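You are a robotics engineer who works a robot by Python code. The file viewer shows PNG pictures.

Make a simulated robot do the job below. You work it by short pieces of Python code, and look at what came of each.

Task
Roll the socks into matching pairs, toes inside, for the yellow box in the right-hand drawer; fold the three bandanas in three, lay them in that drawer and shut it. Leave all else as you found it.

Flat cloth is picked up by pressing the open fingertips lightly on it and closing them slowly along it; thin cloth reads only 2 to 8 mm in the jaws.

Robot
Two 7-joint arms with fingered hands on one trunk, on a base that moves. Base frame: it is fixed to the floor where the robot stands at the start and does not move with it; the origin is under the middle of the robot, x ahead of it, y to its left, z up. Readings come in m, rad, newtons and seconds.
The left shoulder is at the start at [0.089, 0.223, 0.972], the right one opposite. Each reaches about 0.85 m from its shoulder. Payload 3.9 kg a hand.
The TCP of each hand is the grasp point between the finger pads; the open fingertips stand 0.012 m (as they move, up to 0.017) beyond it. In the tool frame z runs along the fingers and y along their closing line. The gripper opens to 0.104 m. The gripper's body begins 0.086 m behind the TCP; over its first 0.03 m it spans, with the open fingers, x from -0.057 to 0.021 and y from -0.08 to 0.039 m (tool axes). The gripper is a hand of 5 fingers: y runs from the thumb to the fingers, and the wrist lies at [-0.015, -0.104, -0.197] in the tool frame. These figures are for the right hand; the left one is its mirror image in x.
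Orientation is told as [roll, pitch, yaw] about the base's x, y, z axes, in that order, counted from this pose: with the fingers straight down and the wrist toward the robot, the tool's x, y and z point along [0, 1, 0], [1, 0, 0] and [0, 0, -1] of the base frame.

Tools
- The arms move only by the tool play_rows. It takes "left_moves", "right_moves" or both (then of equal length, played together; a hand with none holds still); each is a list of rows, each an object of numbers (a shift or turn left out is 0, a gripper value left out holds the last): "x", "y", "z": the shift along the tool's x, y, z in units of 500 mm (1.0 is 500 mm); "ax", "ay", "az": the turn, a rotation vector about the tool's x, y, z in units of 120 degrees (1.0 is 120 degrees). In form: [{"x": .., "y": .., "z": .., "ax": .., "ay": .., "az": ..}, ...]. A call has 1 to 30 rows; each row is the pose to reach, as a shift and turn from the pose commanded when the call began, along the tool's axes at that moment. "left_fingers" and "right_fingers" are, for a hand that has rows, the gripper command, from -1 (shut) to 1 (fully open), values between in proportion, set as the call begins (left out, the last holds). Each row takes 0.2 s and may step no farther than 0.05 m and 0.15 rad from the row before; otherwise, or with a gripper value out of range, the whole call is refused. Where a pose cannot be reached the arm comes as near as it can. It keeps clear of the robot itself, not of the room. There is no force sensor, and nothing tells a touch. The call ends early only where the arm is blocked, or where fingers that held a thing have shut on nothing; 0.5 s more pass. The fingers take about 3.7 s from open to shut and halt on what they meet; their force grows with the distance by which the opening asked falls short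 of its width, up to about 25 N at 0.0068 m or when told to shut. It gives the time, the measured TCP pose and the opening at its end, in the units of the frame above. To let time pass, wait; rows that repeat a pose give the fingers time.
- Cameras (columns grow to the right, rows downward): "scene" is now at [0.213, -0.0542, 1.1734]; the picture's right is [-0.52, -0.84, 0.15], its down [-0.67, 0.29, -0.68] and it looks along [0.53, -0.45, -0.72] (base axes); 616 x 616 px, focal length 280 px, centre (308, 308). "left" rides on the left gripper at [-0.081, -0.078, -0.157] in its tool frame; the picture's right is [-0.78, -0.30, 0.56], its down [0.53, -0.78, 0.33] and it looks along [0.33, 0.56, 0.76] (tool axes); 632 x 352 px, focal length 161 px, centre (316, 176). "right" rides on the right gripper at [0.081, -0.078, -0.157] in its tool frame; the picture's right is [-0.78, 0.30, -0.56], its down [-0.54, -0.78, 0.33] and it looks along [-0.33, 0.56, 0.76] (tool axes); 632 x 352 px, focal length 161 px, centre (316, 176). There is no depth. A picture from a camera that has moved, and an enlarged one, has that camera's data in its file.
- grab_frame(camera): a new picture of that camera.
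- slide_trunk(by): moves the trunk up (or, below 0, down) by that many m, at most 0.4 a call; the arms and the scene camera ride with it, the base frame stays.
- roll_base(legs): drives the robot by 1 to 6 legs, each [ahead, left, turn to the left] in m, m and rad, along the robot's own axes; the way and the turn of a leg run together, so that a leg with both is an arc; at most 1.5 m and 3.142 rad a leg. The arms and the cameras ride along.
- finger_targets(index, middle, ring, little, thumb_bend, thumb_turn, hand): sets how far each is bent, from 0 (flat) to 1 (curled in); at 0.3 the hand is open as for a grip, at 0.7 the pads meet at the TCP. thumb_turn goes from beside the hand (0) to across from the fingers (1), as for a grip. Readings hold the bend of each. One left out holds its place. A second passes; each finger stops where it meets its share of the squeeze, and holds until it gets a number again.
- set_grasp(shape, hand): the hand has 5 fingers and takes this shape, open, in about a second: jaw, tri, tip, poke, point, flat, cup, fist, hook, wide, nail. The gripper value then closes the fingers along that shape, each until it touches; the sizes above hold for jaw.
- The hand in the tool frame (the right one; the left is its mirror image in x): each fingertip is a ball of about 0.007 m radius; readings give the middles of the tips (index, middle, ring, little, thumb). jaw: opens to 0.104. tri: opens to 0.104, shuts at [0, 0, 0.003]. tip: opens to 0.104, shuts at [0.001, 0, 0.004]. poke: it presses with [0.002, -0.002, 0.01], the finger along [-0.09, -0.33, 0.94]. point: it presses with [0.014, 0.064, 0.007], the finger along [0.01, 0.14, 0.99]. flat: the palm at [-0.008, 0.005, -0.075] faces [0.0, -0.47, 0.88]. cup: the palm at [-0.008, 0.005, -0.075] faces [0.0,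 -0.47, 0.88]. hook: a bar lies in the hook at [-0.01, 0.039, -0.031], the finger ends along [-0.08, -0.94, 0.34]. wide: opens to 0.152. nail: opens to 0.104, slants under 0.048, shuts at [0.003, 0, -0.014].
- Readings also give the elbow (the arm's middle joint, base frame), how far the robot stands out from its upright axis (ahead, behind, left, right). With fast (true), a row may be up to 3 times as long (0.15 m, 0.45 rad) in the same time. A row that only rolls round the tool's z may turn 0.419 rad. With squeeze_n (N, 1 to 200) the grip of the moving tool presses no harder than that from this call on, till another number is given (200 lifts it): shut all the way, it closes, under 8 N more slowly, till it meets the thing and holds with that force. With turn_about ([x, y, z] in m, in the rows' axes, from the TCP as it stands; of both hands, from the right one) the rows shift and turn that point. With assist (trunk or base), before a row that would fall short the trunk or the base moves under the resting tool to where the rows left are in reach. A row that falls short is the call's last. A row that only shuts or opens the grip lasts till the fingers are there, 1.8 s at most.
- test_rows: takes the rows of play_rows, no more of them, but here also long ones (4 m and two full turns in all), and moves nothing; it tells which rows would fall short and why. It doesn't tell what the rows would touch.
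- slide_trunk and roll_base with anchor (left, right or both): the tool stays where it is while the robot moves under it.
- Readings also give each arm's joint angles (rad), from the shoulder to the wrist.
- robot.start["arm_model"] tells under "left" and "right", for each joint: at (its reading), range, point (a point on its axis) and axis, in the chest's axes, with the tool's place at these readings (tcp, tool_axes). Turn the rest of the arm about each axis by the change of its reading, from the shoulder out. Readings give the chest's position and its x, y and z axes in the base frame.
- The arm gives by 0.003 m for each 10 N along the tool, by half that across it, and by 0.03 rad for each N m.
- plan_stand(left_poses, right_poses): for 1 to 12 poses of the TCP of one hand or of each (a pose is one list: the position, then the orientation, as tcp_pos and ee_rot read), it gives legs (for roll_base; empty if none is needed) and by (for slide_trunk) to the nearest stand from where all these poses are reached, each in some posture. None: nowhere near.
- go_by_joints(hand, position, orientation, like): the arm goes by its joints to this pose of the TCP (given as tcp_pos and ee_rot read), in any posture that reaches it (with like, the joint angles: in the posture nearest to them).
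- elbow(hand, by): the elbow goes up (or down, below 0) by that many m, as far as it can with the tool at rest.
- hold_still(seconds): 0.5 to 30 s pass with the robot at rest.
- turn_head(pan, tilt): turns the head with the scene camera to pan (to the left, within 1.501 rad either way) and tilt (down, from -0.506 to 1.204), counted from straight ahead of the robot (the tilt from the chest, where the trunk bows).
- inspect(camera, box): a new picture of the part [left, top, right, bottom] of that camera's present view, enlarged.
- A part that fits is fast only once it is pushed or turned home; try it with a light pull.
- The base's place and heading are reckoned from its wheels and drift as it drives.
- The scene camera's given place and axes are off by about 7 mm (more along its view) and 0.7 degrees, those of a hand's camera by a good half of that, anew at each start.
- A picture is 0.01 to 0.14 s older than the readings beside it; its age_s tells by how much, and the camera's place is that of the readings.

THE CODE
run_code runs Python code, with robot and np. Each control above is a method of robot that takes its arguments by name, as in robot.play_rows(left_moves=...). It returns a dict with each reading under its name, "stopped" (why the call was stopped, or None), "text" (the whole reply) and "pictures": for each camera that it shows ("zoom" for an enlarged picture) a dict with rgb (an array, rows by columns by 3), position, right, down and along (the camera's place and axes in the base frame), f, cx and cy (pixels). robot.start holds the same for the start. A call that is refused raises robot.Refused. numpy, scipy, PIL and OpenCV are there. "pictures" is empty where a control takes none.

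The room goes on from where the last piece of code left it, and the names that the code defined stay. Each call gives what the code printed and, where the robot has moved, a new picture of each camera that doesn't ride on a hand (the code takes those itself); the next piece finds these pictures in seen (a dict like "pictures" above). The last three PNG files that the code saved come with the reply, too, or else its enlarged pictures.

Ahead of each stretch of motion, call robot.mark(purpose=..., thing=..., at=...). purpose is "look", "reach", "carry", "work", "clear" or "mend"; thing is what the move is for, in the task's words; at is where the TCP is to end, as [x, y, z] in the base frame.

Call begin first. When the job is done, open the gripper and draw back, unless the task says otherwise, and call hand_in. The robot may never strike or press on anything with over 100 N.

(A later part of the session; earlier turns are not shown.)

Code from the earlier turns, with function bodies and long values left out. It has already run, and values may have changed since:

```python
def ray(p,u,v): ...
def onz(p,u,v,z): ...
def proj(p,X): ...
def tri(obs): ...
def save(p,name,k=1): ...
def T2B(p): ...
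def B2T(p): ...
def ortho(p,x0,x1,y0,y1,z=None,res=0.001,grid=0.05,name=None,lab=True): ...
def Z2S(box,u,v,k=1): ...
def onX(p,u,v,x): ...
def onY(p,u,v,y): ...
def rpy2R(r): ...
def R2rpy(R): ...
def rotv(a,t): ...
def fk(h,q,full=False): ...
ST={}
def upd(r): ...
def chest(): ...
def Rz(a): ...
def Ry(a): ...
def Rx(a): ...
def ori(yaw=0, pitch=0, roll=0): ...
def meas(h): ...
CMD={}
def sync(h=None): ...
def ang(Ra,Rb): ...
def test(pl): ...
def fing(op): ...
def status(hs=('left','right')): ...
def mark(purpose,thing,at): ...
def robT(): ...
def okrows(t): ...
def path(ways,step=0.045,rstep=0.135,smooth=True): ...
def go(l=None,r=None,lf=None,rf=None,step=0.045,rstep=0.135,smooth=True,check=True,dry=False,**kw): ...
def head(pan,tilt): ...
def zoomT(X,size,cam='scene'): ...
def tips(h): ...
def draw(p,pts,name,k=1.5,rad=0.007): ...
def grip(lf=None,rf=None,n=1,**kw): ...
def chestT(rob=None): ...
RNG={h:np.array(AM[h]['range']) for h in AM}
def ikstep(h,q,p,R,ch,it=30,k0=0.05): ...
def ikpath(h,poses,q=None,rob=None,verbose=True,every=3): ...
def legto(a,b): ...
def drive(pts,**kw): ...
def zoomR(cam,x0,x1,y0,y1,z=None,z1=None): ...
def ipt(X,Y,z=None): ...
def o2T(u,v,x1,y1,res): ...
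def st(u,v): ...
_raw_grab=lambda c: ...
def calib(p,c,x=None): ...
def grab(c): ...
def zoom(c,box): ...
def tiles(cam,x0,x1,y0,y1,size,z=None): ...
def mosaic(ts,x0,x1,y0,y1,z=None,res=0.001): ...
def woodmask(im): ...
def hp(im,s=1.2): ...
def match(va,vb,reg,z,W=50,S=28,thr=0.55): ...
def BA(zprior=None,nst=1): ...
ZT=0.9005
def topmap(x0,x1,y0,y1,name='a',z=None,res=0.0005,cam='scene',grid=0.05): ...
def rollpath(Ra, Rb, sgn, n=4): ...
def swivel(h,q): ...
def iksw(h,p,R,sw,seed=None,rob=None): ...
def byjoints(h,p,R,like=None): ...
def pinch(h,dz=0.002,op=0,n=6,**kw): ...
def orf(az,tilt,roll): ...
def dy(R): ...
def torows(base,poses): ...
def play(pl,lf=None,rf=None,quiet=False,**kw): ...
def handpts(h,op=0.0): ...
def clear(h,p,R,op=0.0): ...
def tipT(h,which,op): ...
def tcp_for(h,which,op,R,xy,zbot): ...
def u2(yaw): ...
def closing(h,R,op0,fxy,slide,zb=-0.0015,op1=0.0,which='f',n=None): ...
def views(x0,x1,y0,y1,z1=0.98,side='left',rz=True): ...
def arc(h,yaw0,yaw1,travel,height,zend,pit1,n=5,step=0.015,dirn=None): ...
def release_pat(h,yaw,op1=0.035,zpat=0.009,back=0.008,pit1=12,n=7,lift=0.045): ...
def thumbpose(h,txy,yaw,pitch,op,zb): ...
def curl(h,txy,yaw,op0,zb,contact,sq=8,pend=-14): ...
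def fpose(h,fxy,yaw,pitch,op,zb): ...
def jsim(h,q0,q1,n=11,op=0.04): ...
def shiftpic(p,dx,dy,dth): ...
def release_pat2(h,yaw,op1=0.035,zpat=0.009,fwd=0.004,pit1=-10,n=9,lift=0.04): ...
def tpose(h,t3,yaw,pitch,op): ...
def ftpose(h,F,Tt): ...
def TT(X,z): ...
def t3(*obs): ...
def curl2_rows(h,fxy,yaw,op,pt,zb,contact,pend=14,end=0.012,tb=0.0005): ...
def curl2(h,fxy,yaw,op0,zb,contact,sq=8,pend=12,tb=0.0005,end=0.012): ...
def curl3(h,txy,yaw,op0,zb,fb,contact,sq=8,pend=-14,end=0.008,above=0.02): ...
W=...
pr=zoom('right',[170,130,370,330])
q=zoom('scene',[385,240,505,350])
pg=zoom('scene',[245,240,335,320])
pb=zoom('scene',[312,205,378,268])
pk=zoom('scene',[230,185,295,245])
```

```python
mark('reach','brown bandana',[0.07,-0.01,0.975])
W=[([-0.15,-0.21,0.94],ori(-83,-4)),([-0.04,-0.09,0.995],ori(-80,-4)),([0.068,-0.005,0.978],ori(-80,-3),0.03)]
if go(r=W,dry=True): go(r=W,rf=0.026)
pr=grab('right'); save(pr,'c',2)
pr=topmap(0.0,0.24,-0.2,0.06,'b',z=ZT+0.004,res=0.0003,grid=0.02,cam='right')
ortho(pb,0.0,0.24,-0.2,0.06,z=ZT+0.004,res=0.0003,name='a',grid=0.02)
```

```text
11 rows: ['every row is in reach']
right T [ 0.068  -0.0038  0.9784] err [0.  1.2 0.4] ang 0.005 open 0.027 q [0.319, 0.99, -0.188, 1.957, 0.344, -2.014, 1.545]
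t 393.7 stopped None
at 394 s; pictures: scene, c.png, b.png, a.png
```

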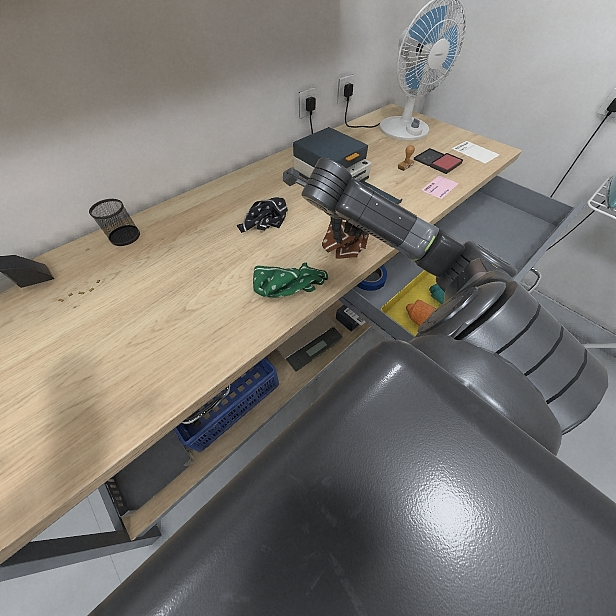

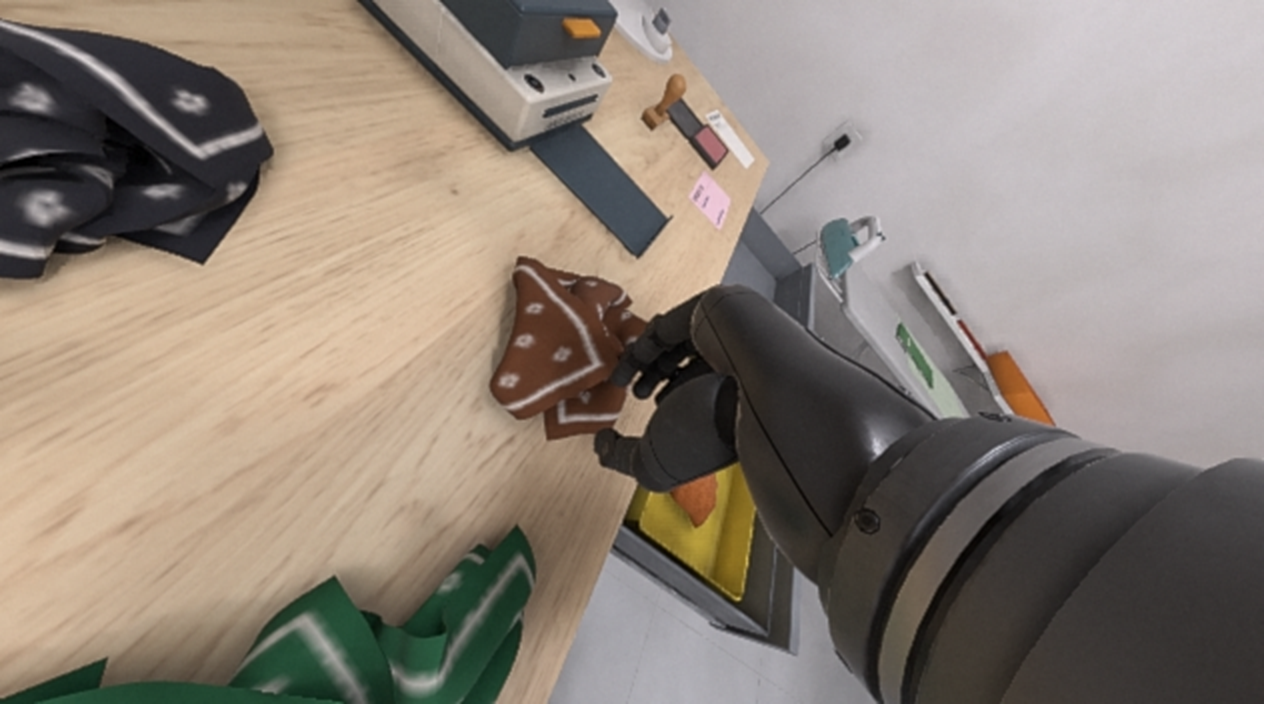

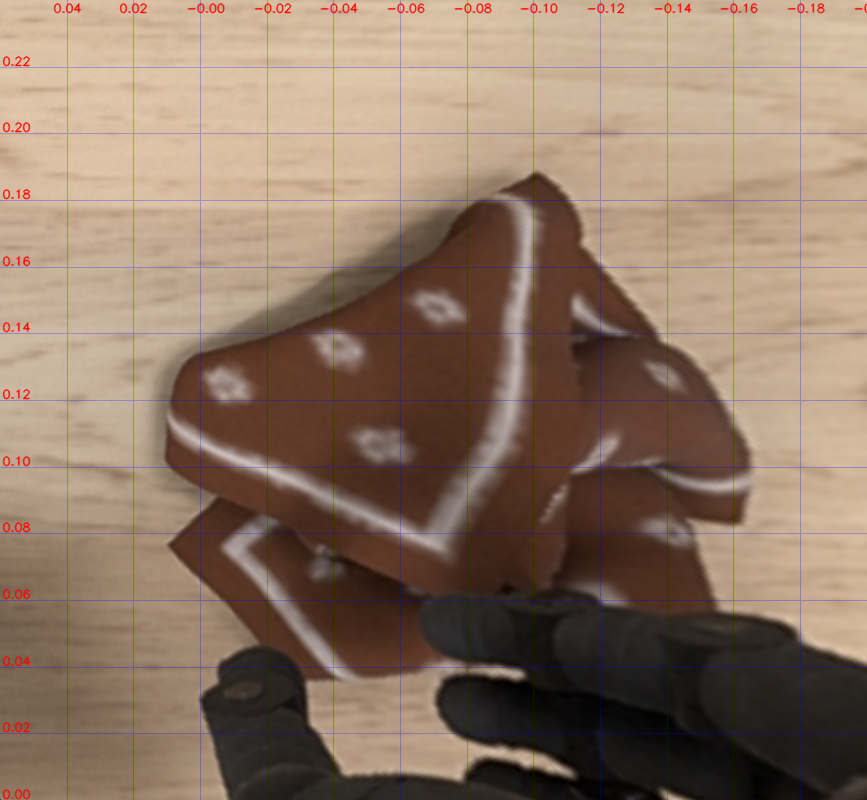

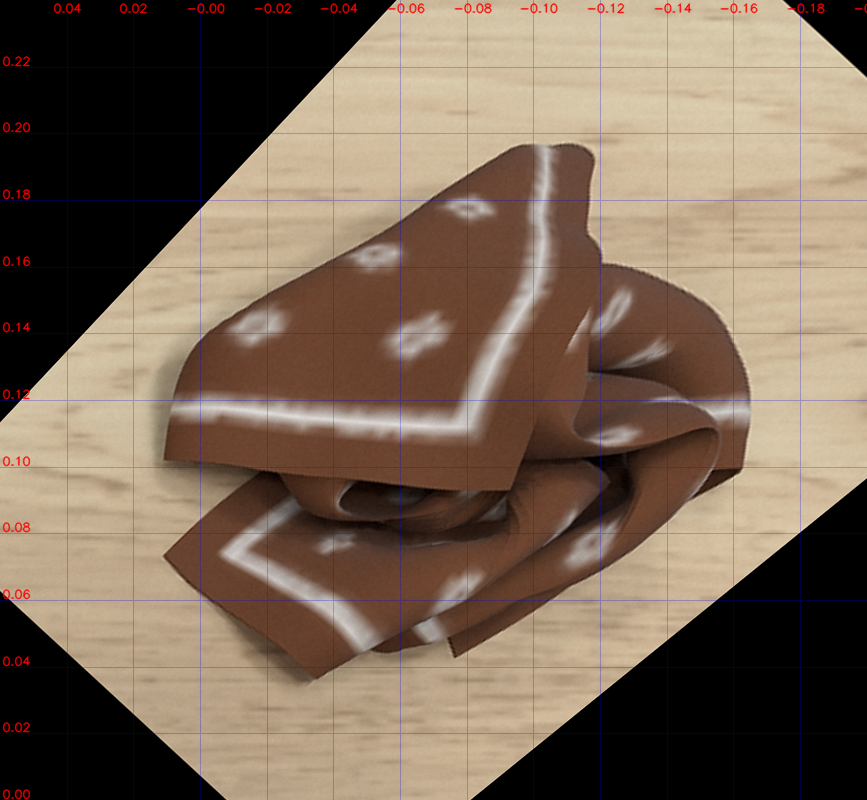

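```python
pgr=zoom('right',[0,220,300,352])
mark('reach','brown bandana',[0.071,-0.016,0.911])
R_=ori(-88,0)
go(r=[([0.071,-0.015,0.94],R_,0.025),([0.071,-0.016,0.922],R_,0.015),([0.071,-0.016,0.9125],R_,0.008)],quiet=True)
pinch('right',dz=0.0015,n=6,squeeze_n=9)
print(B2T(np.array(tips('right'))).round(4)[[0,1,4]])
mark('carry','brown bandana',[0.07,-0.005,0.96])
go(r=[([0.071,-0.015,0.922],R_,0.008),([0.072,-0.005,0.96],ori(-86,-3),0.02)])
pr=zoom('right',[230,130,390,270]); save(pr,'b',1.6)
save(pgr,'c',1.8)
```

```text
right T [ 0.071  -0.0151  0.9132] err [0.  0.9 2.2] ang 0.006 open 0.0 q [0.267, 0.897, -0.192, 1.794, 0.283, -1.927, 1.639]
t 397.8 stopped None
[[ 0.0778 -0.0177  0.909 ]
 [ 0.0596 -0.0154  0.9093]
 [ 0.0708 -0.0097  0.9098]]
right T [ 0.0719 -0.0038  0.9604] err [-0.1  1.2  0.4] ang 0.001 open 0.0 q [0.391, 1.021, -0.339, 1.89, 0.394, -2.009, 1.712]
t 399.1 stopped None
at 400 s; pictures: scene, b.png, c.png
```

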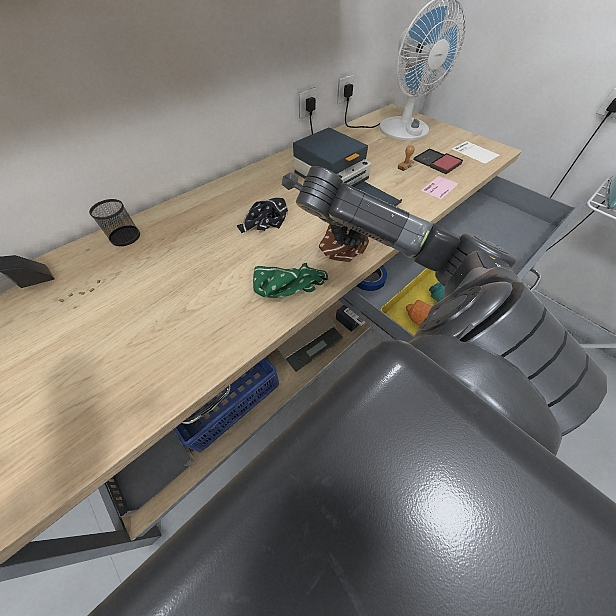

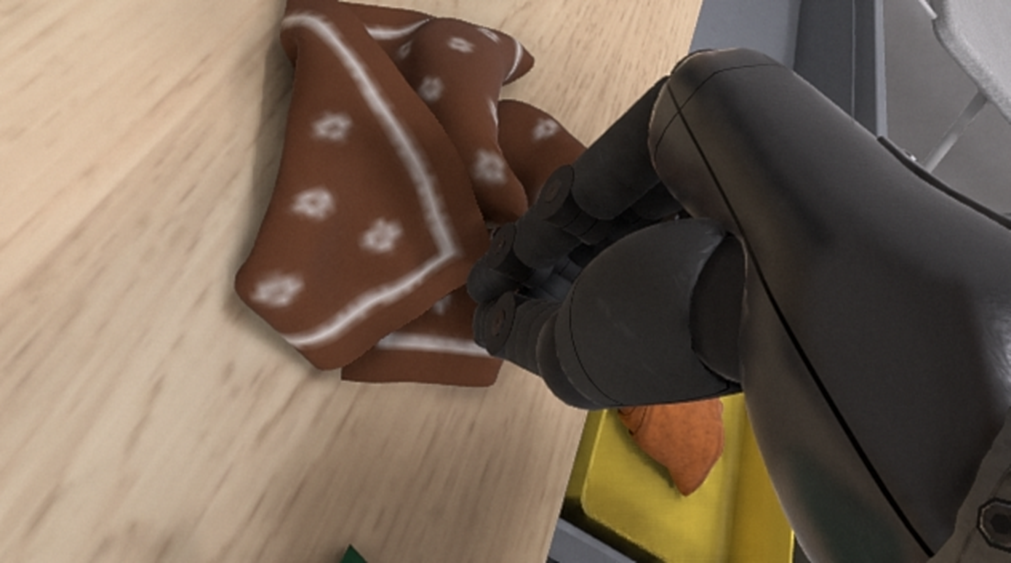

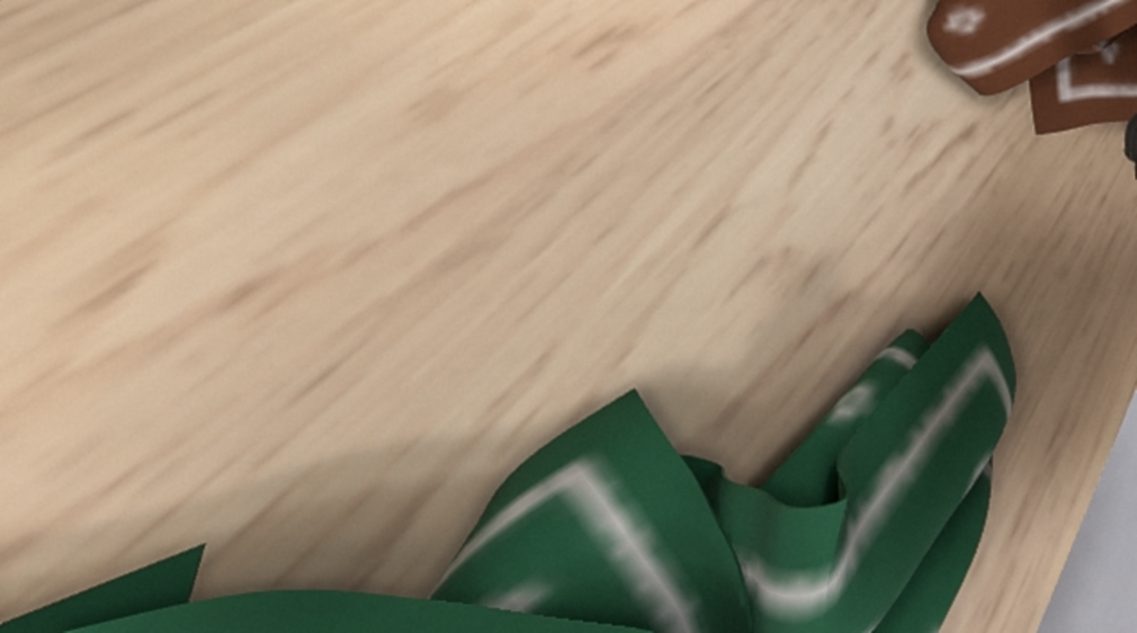

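```python
pr=topmap(0.0,0.2,-0.16,0.06,'b',z=ZT+0.003,res=0.00025,grid=0.02,cam='right')
ps=topmap(0.0,0.2,-0.16,0.06,'a',z=ZT+0.003,res=0.00025,grid=0.02)
print(ST['right_fingertips'],ST['right_bend'])
```

```text
[[0.0056, 0.0026, 0.0037], [-0.0109, 0.0032, 0.0038], [-0.0272, 0.003, 0.0001], [-0.0426, 0.0044, -0.0114], [-0.0014, -0.0073, 0.0026]] [0.69, 0.71, 0.71, 0.71, 0.7, 1.0]
at 400 s; pictures: b.png, a.png
```

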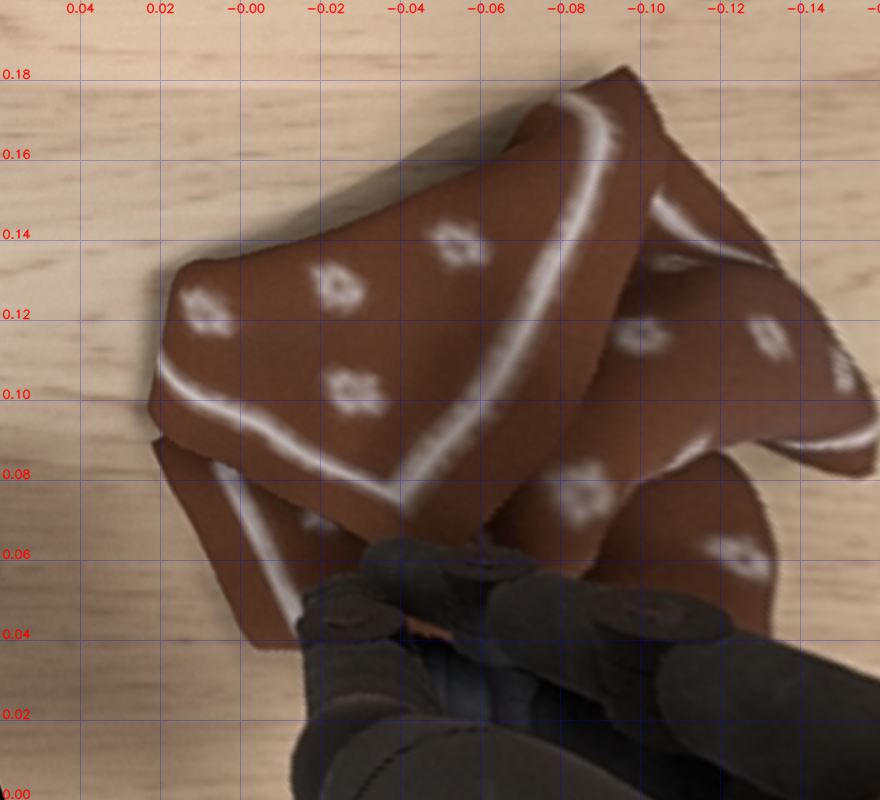

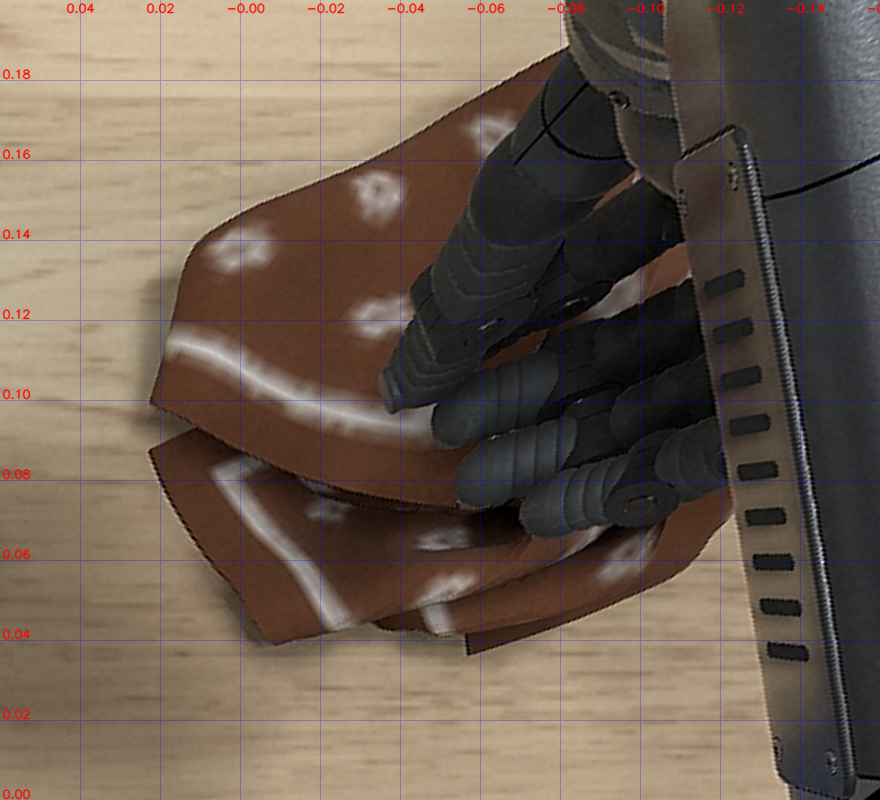

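```python
def lvl(op): return -float(np.degrees(np.arcsin(0.0011/(max(op,0.002)+0.0154))))
def pick(spec,op=0.022,z0=0.9125,z1=0.9103,sq=9,above=0.014,pre=None,quiet=True):
    """spec: {hand:(x,y,yaw[,dz])}: level pinch of thin cloth lying on the bench"""
    W={};pl={}
    for h,s in spec.items():
        x,y,yaw=s[:3]; dz=s[3] if len(s)>3 else 0; R=ori(yaw,lvl(op))
        W[h[0]]=(pre[h] if pre else [])+[([x,y,z0+dz+above],R,0.02),([x,y,z0+dz+0.005],R,0.012),([x,y,z0+dz-0.001],R,0.008)]
        n=int(np.ceil(op/0.0056))+2
        pl[h]=[(np.array([x,y,z1+dz]),ori(yaw,lvl(op-0.0056*(i+1)))) for i in range(n)]
    go(**W,**{h[0]+'f':op for h in spec},quiet=True)
    play(pl,**{h[0]+'f':0 for h in spec},squeeze_n=sq,quiet=quiet)
    for h in spec: print(h,B2T(np.array(tips(h))).round(4)[[0,1,4]].tolist(),ST[h+'_opening'])
print(RNG['right'].round(2).tolist())
mark('mend','brown bandana',[0.072,-0.005,0.911])
print(go(r=[([0.072,-0.005,0.93],ori(-115,-2)),([0.072,-0.005,0.911],ori(-115,-2))],dry=True))
pick({'right':(0.072,-0.005,-115)},op=0.02,quiet=False)
mark('carry','brown bandana',[0.07,0.01,0.96])
p0,R0=CMD['right']
go(r=[(p0+[0,0,0.011],R0,0.008),(p0+[-0.002,0.012,0.05],ori(-105,-5),0.02)])
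pr=zoom('right',[230,130,390,270]); save(pr,'b',1.6)
ps=zoom('scene',[312,205,378,268]); save(ps,'a',1.3)
```

```text
[[-1.15, 2.97], [-0.4, 2.57], [-2.57, 2.57], [0.03, 2.51], [-2.86, 2.86], [-2.01, 2.01], [-3.0, 3.0]]
5 rows: ['every row is in reach']
True
right T [ 0.0732 -0.0037  0.9135] err [1.2 1.3 3.2] ang 0.006 open 0.0 q [0.892, 1.073, -1.072, 1.6, 0.798, -2.007, 2.395]
t 403.0 stopped None
right [[0.0788, -0.0076, 0.9091], [0.0633, 0.0005, 0.9098], [0.0745, 0.0032, 0.9087]] 0.0
right T [0.0701 0.0077 0.9605] err [0.1 0.7 0.2] ang 0.004 open 0.0 q [1.124, 1.162, -1.299, 1.77, 0.866, -2.009, 2.337]
t 404.7 stopped None
at 406 s; pictures: scene, b.png, a.png
```

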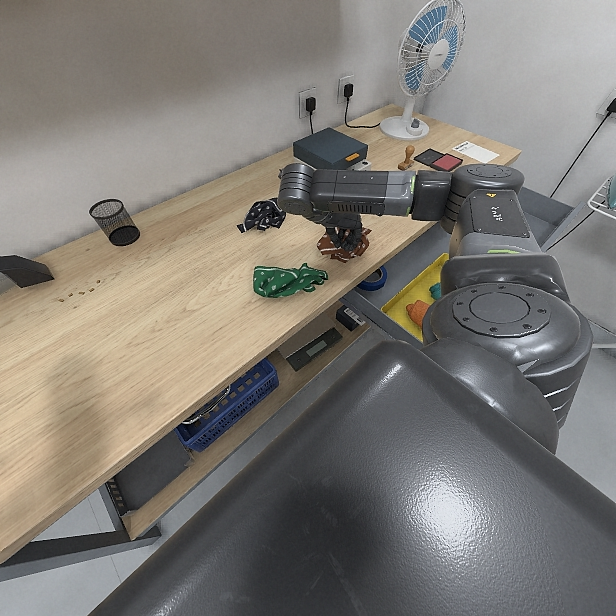

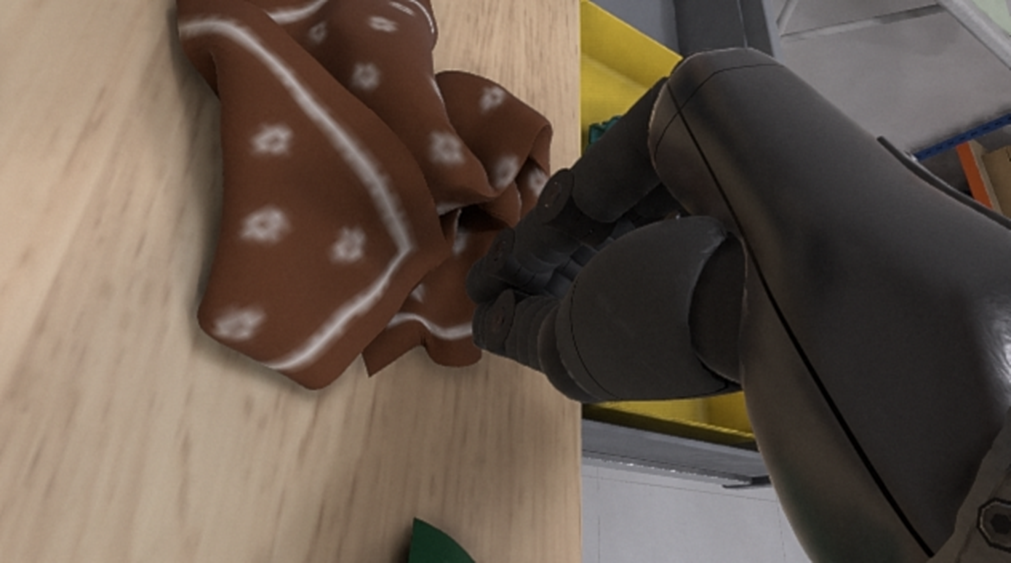

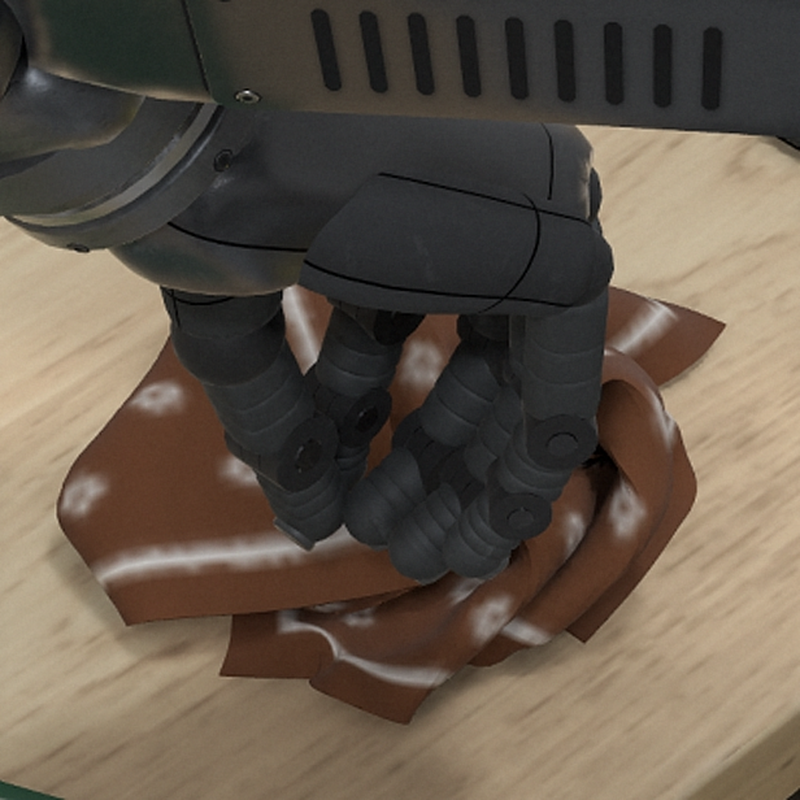

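```python
pr=topmap(0.0,0.16,-0.12,0.06,'b',z=ZT+0.003,res=0.0002,grid=0.02,cam='right')
ps=topmap(0.0,0.16,-0.12,0.06,'a',z=ZT+0.003,res=0.0002,grid=0.02)
```

```text
at 407 s; pictures: b.png, a.png
```

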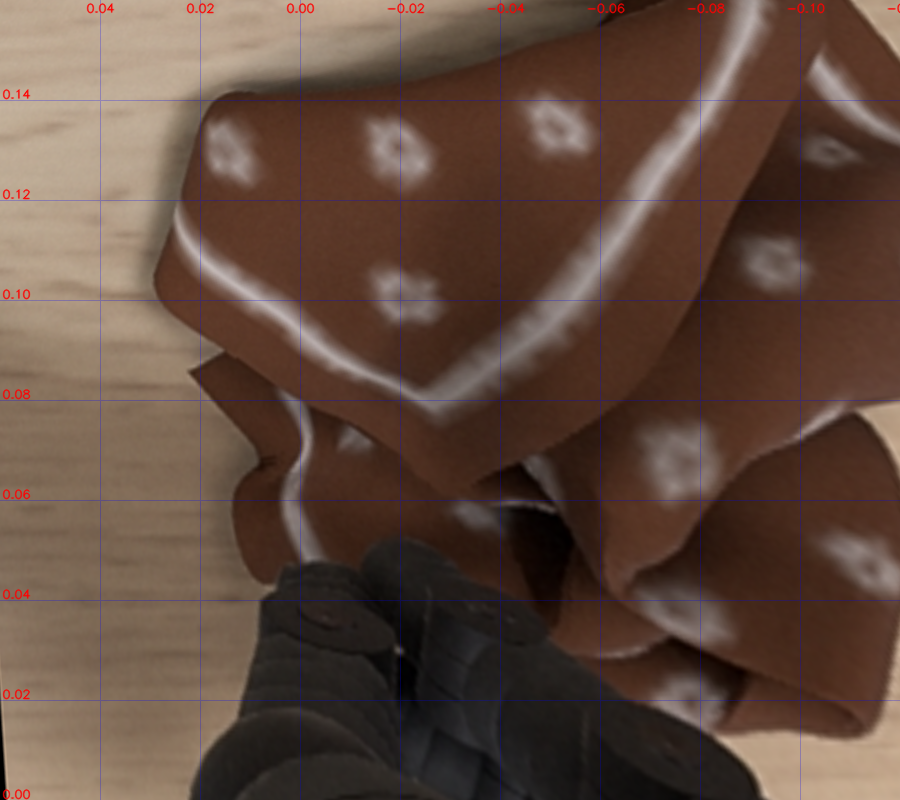

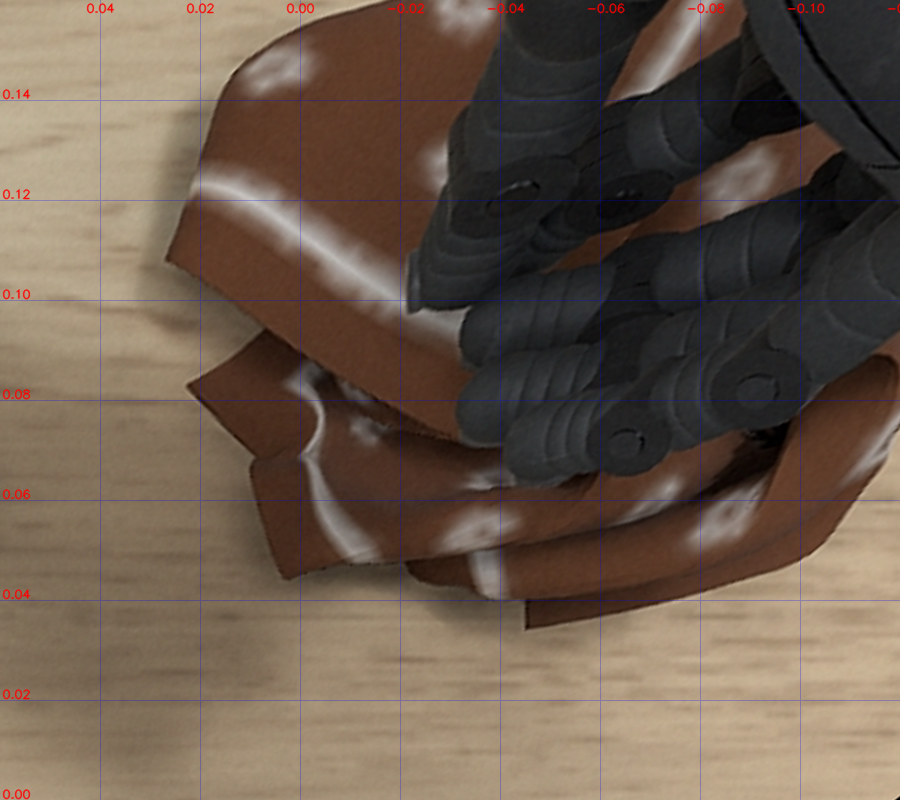

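```python
mark('mend','brown bandana',[0.069,-0.002,0.911])
pick({'right':(0.0695,-0.002,-117)},op=0.034,quiet=False,above=0.03)
mark('carry','brown bandana',[0.07,0.01,0.96])
p0,R0=CMD['right']
go(r=[(p0+[0,0,0.011],R0,0.008),(p0+[0.0,0.012,0.05],ori(-105,-5),0.02)])
pr=zoom('right',[230,130,390,270]); save(pr,'b',1.6)
ps=zoom('scene',[312,205,378,268]); save(ps,'a',1.3)
```

```text
right T [ 0.0707 -0.0006  0.9132] err [1.2 1.4 2.9] ang 0.002 open 0.0 q [1.035, 1.093, -1.272, 1.595, 0.906, -1.967, 2.484]
t 410.5 stopped None
right [[0.0765, -0.0048, 0.9101], [0.0607, 0.0033, 0.9094], [0.0728, 0.0045, 0.9089]] 0.0
right T [0.0696 0.0107 0.9608] err [0.1 0.7 0.5] ang 0.004 open 0.0 q [1.143, 1.161, -1.321, 1.778, 0.874, -2.012, 2.356]
t 412.1 stopped None
at 412 s; pictures: scene, b.png, a.png
```

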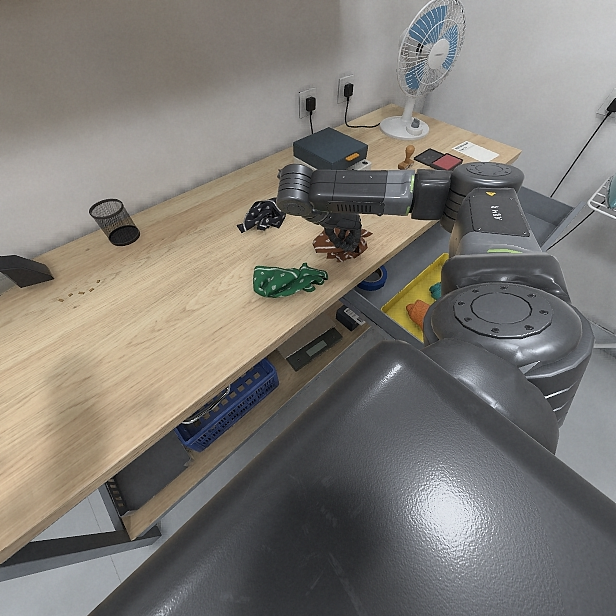

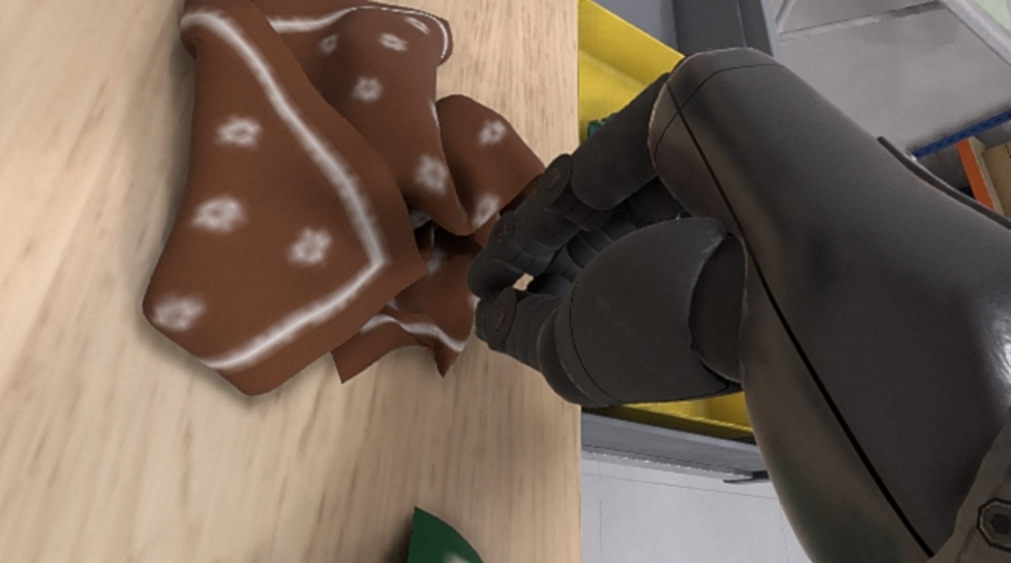

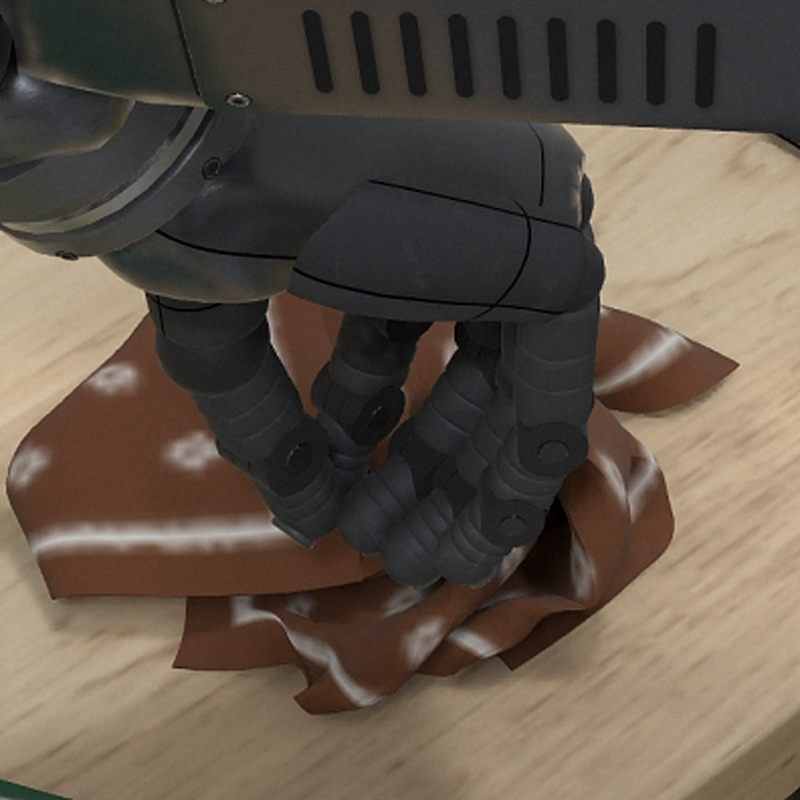

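```python
pr=topmap(0.0,0.18,-0.14,0.07,'b',z=ZT+0.003,res=0.00022,grid=0.02,cam='right')
ps=topmap(0.0,0.18,-0.14,0.07,'a',z=ZT+0.003,res=0.00022,grid=0.02)
print(ST['right_fingertips'],ST['right_bend'])
print(robot.start['text'][:3000])
```

```text
[[0.007, 0.0027, 0.0041], [-0.0104, -0.0011, 0.0042], [-0.0284, 0.0005, -0.0004], [-0.0427, 0.002, -0.012], [-0.0016, -0.0038, 0.0032]] [0.7, 0.72, 0.72, 0.72, 0.7, 1.0]
time: 0.0
left_tcp_pos: [0.4667, -0.0548, 0.9981]
left_ee_rot: [0.0, 0.0, -0.002]
left_opening: 0.1036
left_shape: jaw
left_bend: [0.3, 0.3, 0.3, 0.3, 0.3, 0.97]
left_fingertips: [[-0.0058, 0.0577, 0.0031], [0.0113, 0.0596, 0.0042], [0.0287, 0.0602, 0.0005], [0.0432, 0.0569, -0.0182], [0.0004, -0.06, 0.0018]]
left_joint angles: [2.426, 0.18, -1.442, 1.735, -1.623, 1.693, -1.593]
left_elbow: [0.362, 0.262, 1.151]
right_tcp_pos: [0.3305, -0.4174, 0.8976]
right_ee_rot: [0.0, 0.002, 0.0]
right_opening: 0.1036
right_shape: jaw
right_bend: [0.3, 0.3, 0.3, 0.3, 0.3, 0.97]
right_fingertips: [[0.006, 0.0585, 0.0027], [-0.011, 0.0598, 0.0043], [-0.028, 0.0587, -0.0006], [-0.0429, 0.056, -0.0186], [0.0001, -0.059, 0.0019]]
right_joint angles: [1.15, 2.379, -0.737, 2.361, 1.991, -0.787, 0.211]
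right_elbow: [-0.075, -0.459, 1.131]
trunk travel left (down, up): [-0.108, 0.283]
robot x, y, heading: [-0.002, 0.0019, 0.002]
stands out: [0.54, 0.44, 0.31, 0.54]
chest position: [0.052, -0.0018, 0.9826]
chest axes: [[0.9599, 0.0005, -0.2803], [0.0, 1.0, 0.0018], [0.2803, -0.0018, 0.9599]]
head pan, tilt: [-0.571, 0.567]
at 412 s; pictures: b.png, a.png
```

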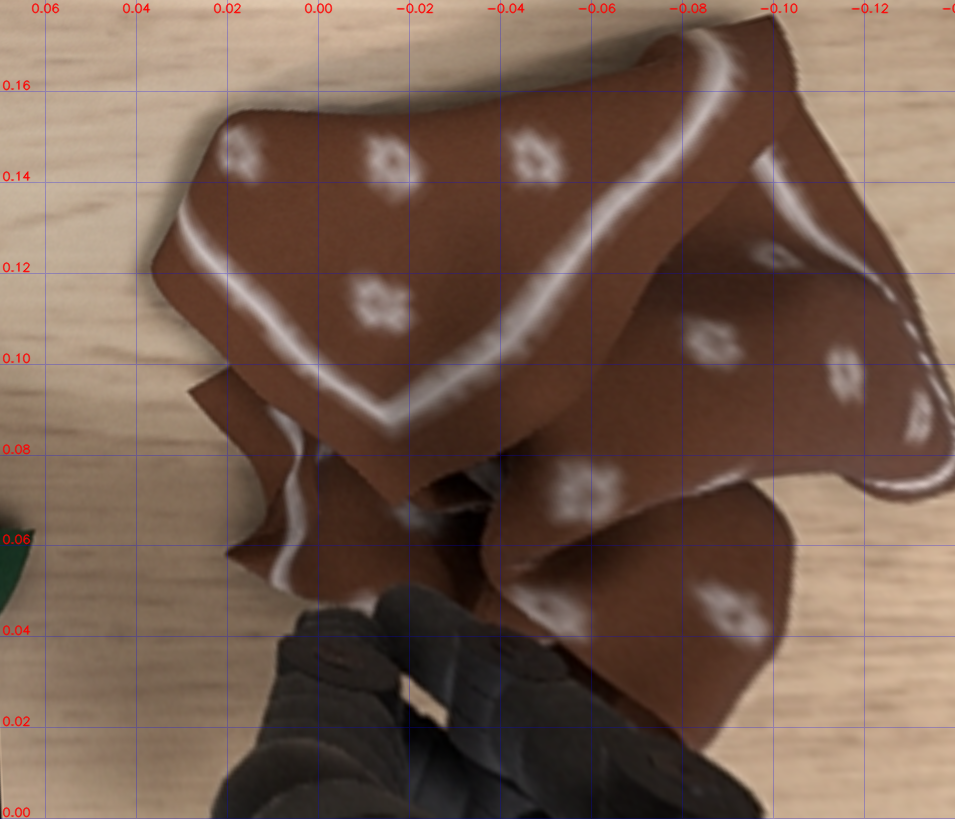

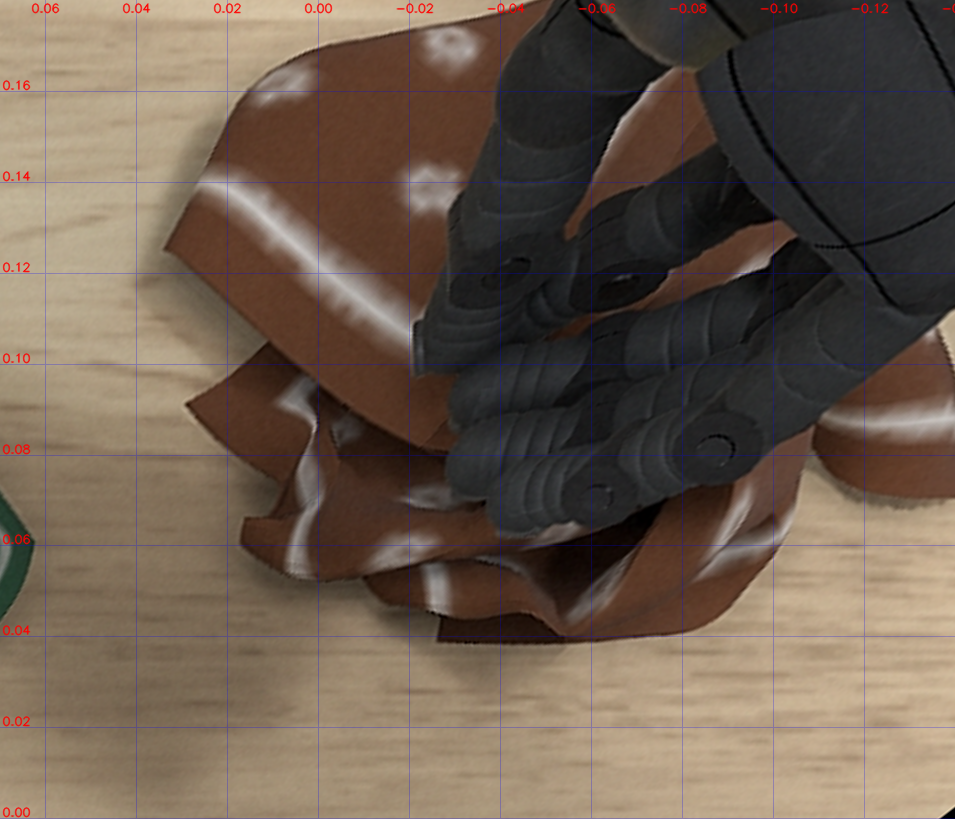

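```python
mark('mend','brown bandana',[0.105,-0.038,0.914])
pre={'right':[([0.095,-0.025,0.975],ori(-60,-3))]}
pick({'right':(0.106,-0.038,-42)},op=0.052,z0=0.915,z1=0.9128,sq=4,quiet=False,above=0.04,pre=pre)
print(ST['right_fingertips'],ST['right_bend'])
pr=zoom('right',[250,150,370,260]); save(pr,'b',1.8)
ps=zoom('scene',[312,200,385,268]); save(ps,'a',1.3)
```

```text
right T [ 0.1061 -0.0364  0.9158] err [0.1 1.6 3. ] ang 0.004 open 0.0008 q [0.991, 1.463, -1.379, 1.808, 0.651, -0.993, 1.464]
t 418.1 stopped None
right [[0.1104, -0.0314, 0.9131], [0.1022, -0.0471, 0.9119], [0.0919, -0.0246, 0.9118]] 0.0008
[[0.0065, -0.0003, 0.0027], [-0.0107, 0.004, 0.0041], [-0.029, 0.0014, 0.0009], [-0.0419, 0.0022, -0.0122], [-0.0008, -0.0187, 0.0029]] [0.71, 0.71, 0.71, 0.72, 0.63, 1.0]
at 418 s; pictures: scene, b.png, a.png
```

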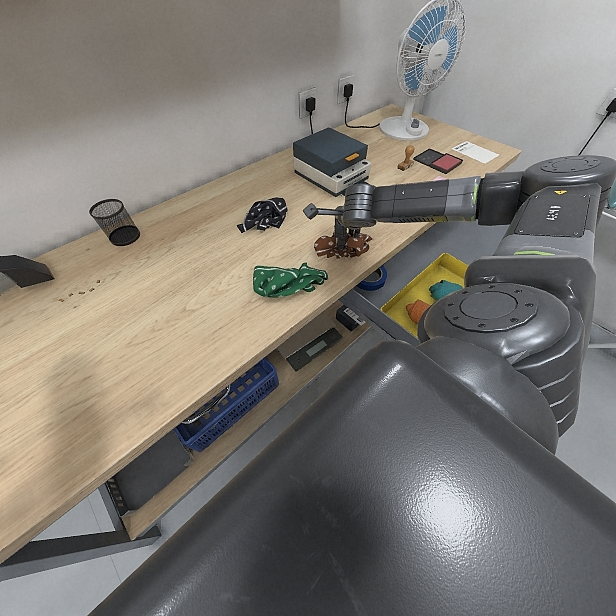

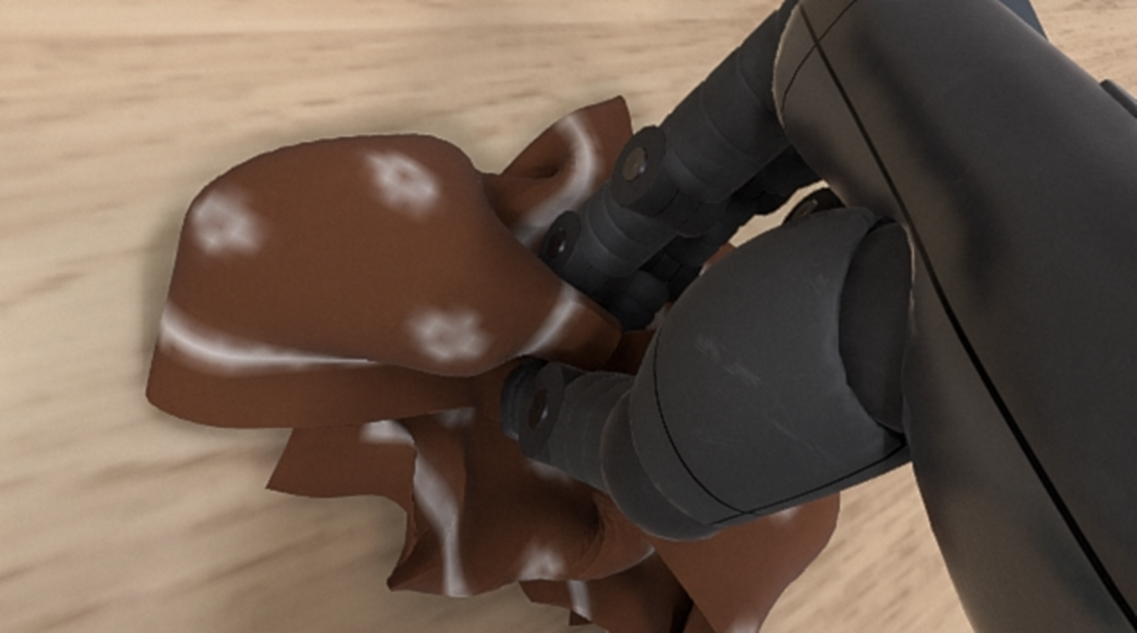

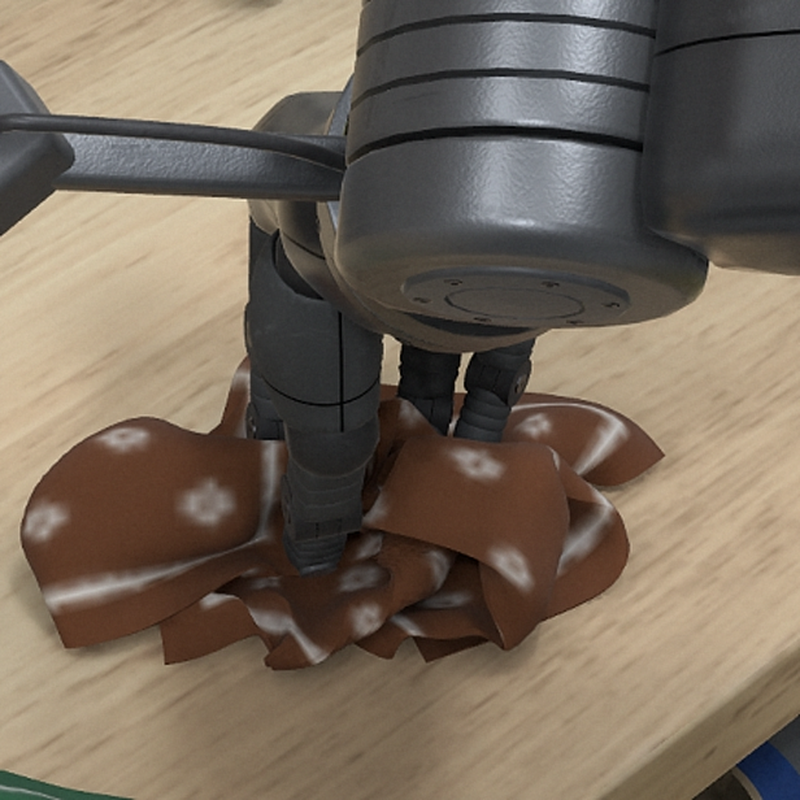

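```python
mark('carry','brown bandana',[0.106,-0.03,1.0])
p0,R0=CMD['right']
go(r=[(p0+[0,0,0.008],R0,0.004),(p0+[0.0,0.0,0.03],ori(-42,-6),0.012),(p0+[0.004,0.005,0.085],ori(-40,-12),0.02)])
print(ST['right_fingertips'],ST['right_bend'])
pr=zoom('right',[200,130,400,330]); save(pr,'b',1.8)
ps=zoom('scene',[295,180,395,275]); save(ps,'a',1.3)
```

```text
right T [ 0.1097 -0.0326  0.9987] err [-0.3  0.4  0.9] ang 0.001 open 0.0 q [1.051, 1.559, -1.285, 1.984, 0.593, -1.103, 1.449]
t 420.1 stopped None
[[0.0065, -0.0003, 0.0027], [-0.0107, 0.004, 0.0041], [-0.029, 0.0014, 0.0009], [-0.0419, 0.0022, -0.0122], [-0.0007, -0.0176, 0.0023]] [0.71, 0.71, 0.71, 0.72, 0.64, 1.0]
at 421 s; pictures: scene, b.png, a.png
```

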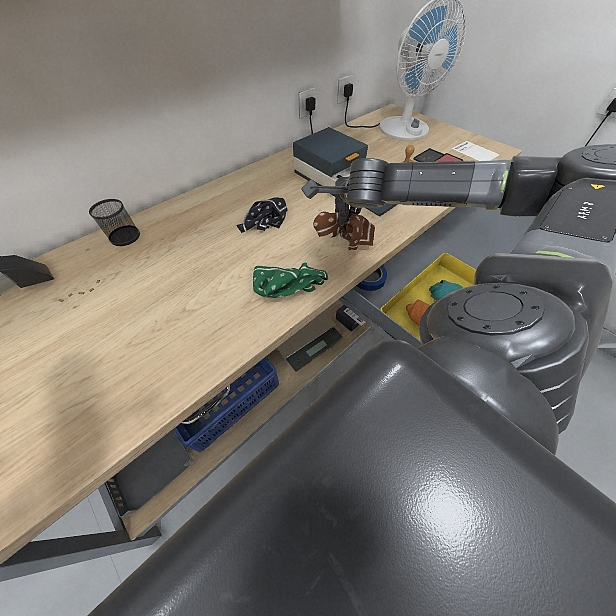

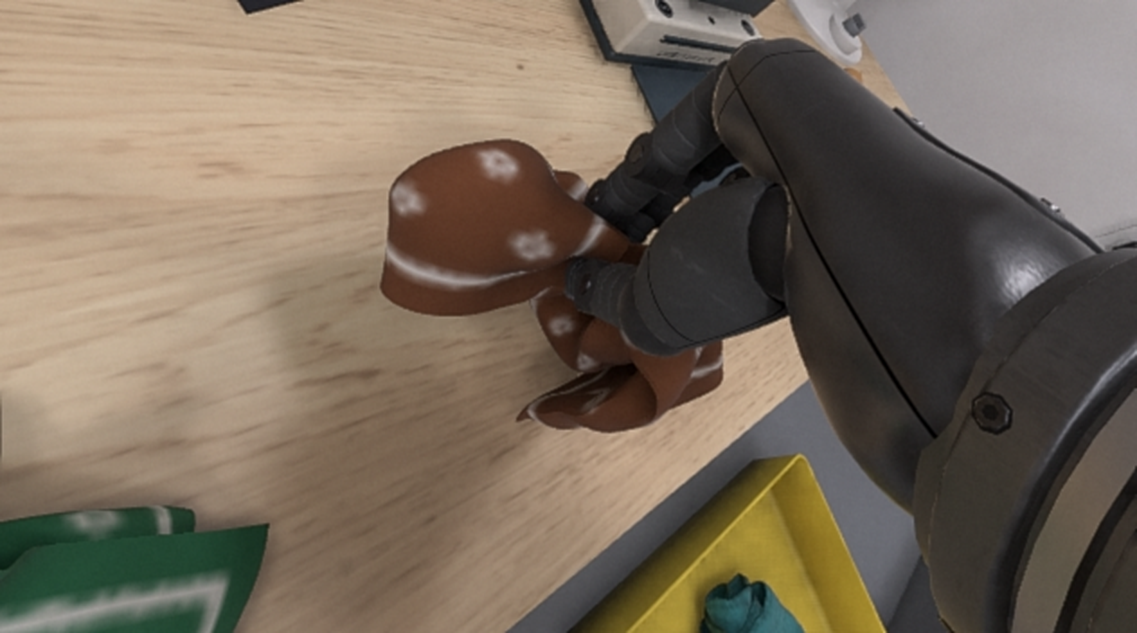

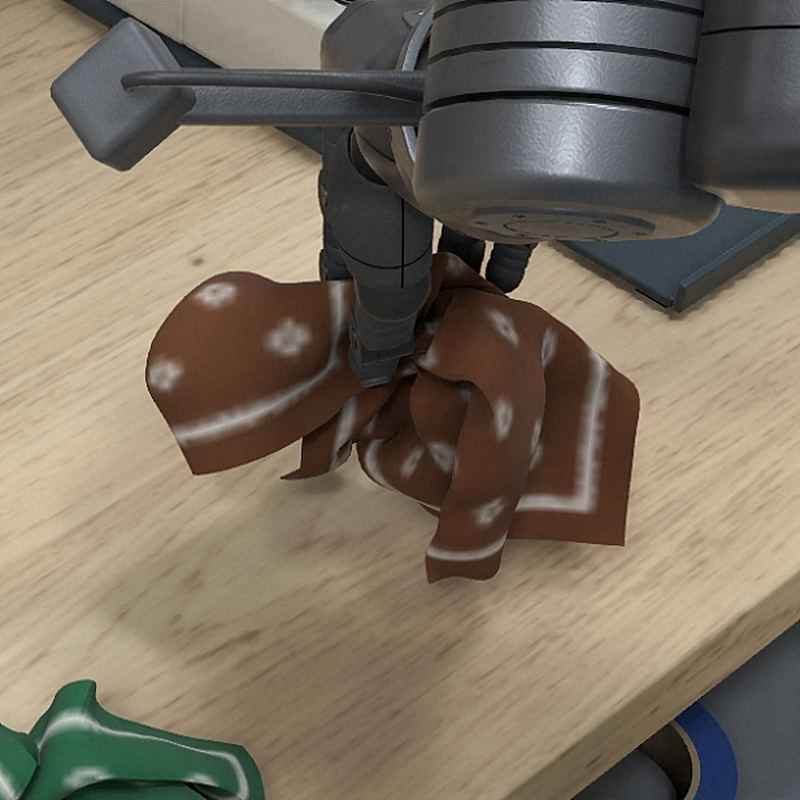

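```python
mark('carry','brown bandana',[0.2,0.44,1.1])
W=[([0.14,0.03,1.07],ori(-30,-15)),([0.20,0.25,1.10],ori(0,-20)),([0.20,0.44,1.10],ori(30,-25))]
if go(r=W,dry=True): go(r=W,step=0.04)
head(0.0,0.8)
ps=zoomR('scene',0.1,0.3,0.32,0.56,z=0.98,z1=1.12); save(ps,'a',1.5)
pl_=grab('left'); save(pl_,'b',2)
pr=zoom('right',[180,110,420,350]); save(pr,'c',1.8)
```

```text
12 rows: ['every row is in reach']
right T [0.1996 0.4411 1.0998] err [-0.4  1.1 -0.2] ang 0.006 open 0.0 q [1.332, 0.75, -1.311, 2.032, 0.646, -0.951, 0.934]
t 424.9 stopped None
at 427 s; pictures: scene, a.png, b.png, c.png
```

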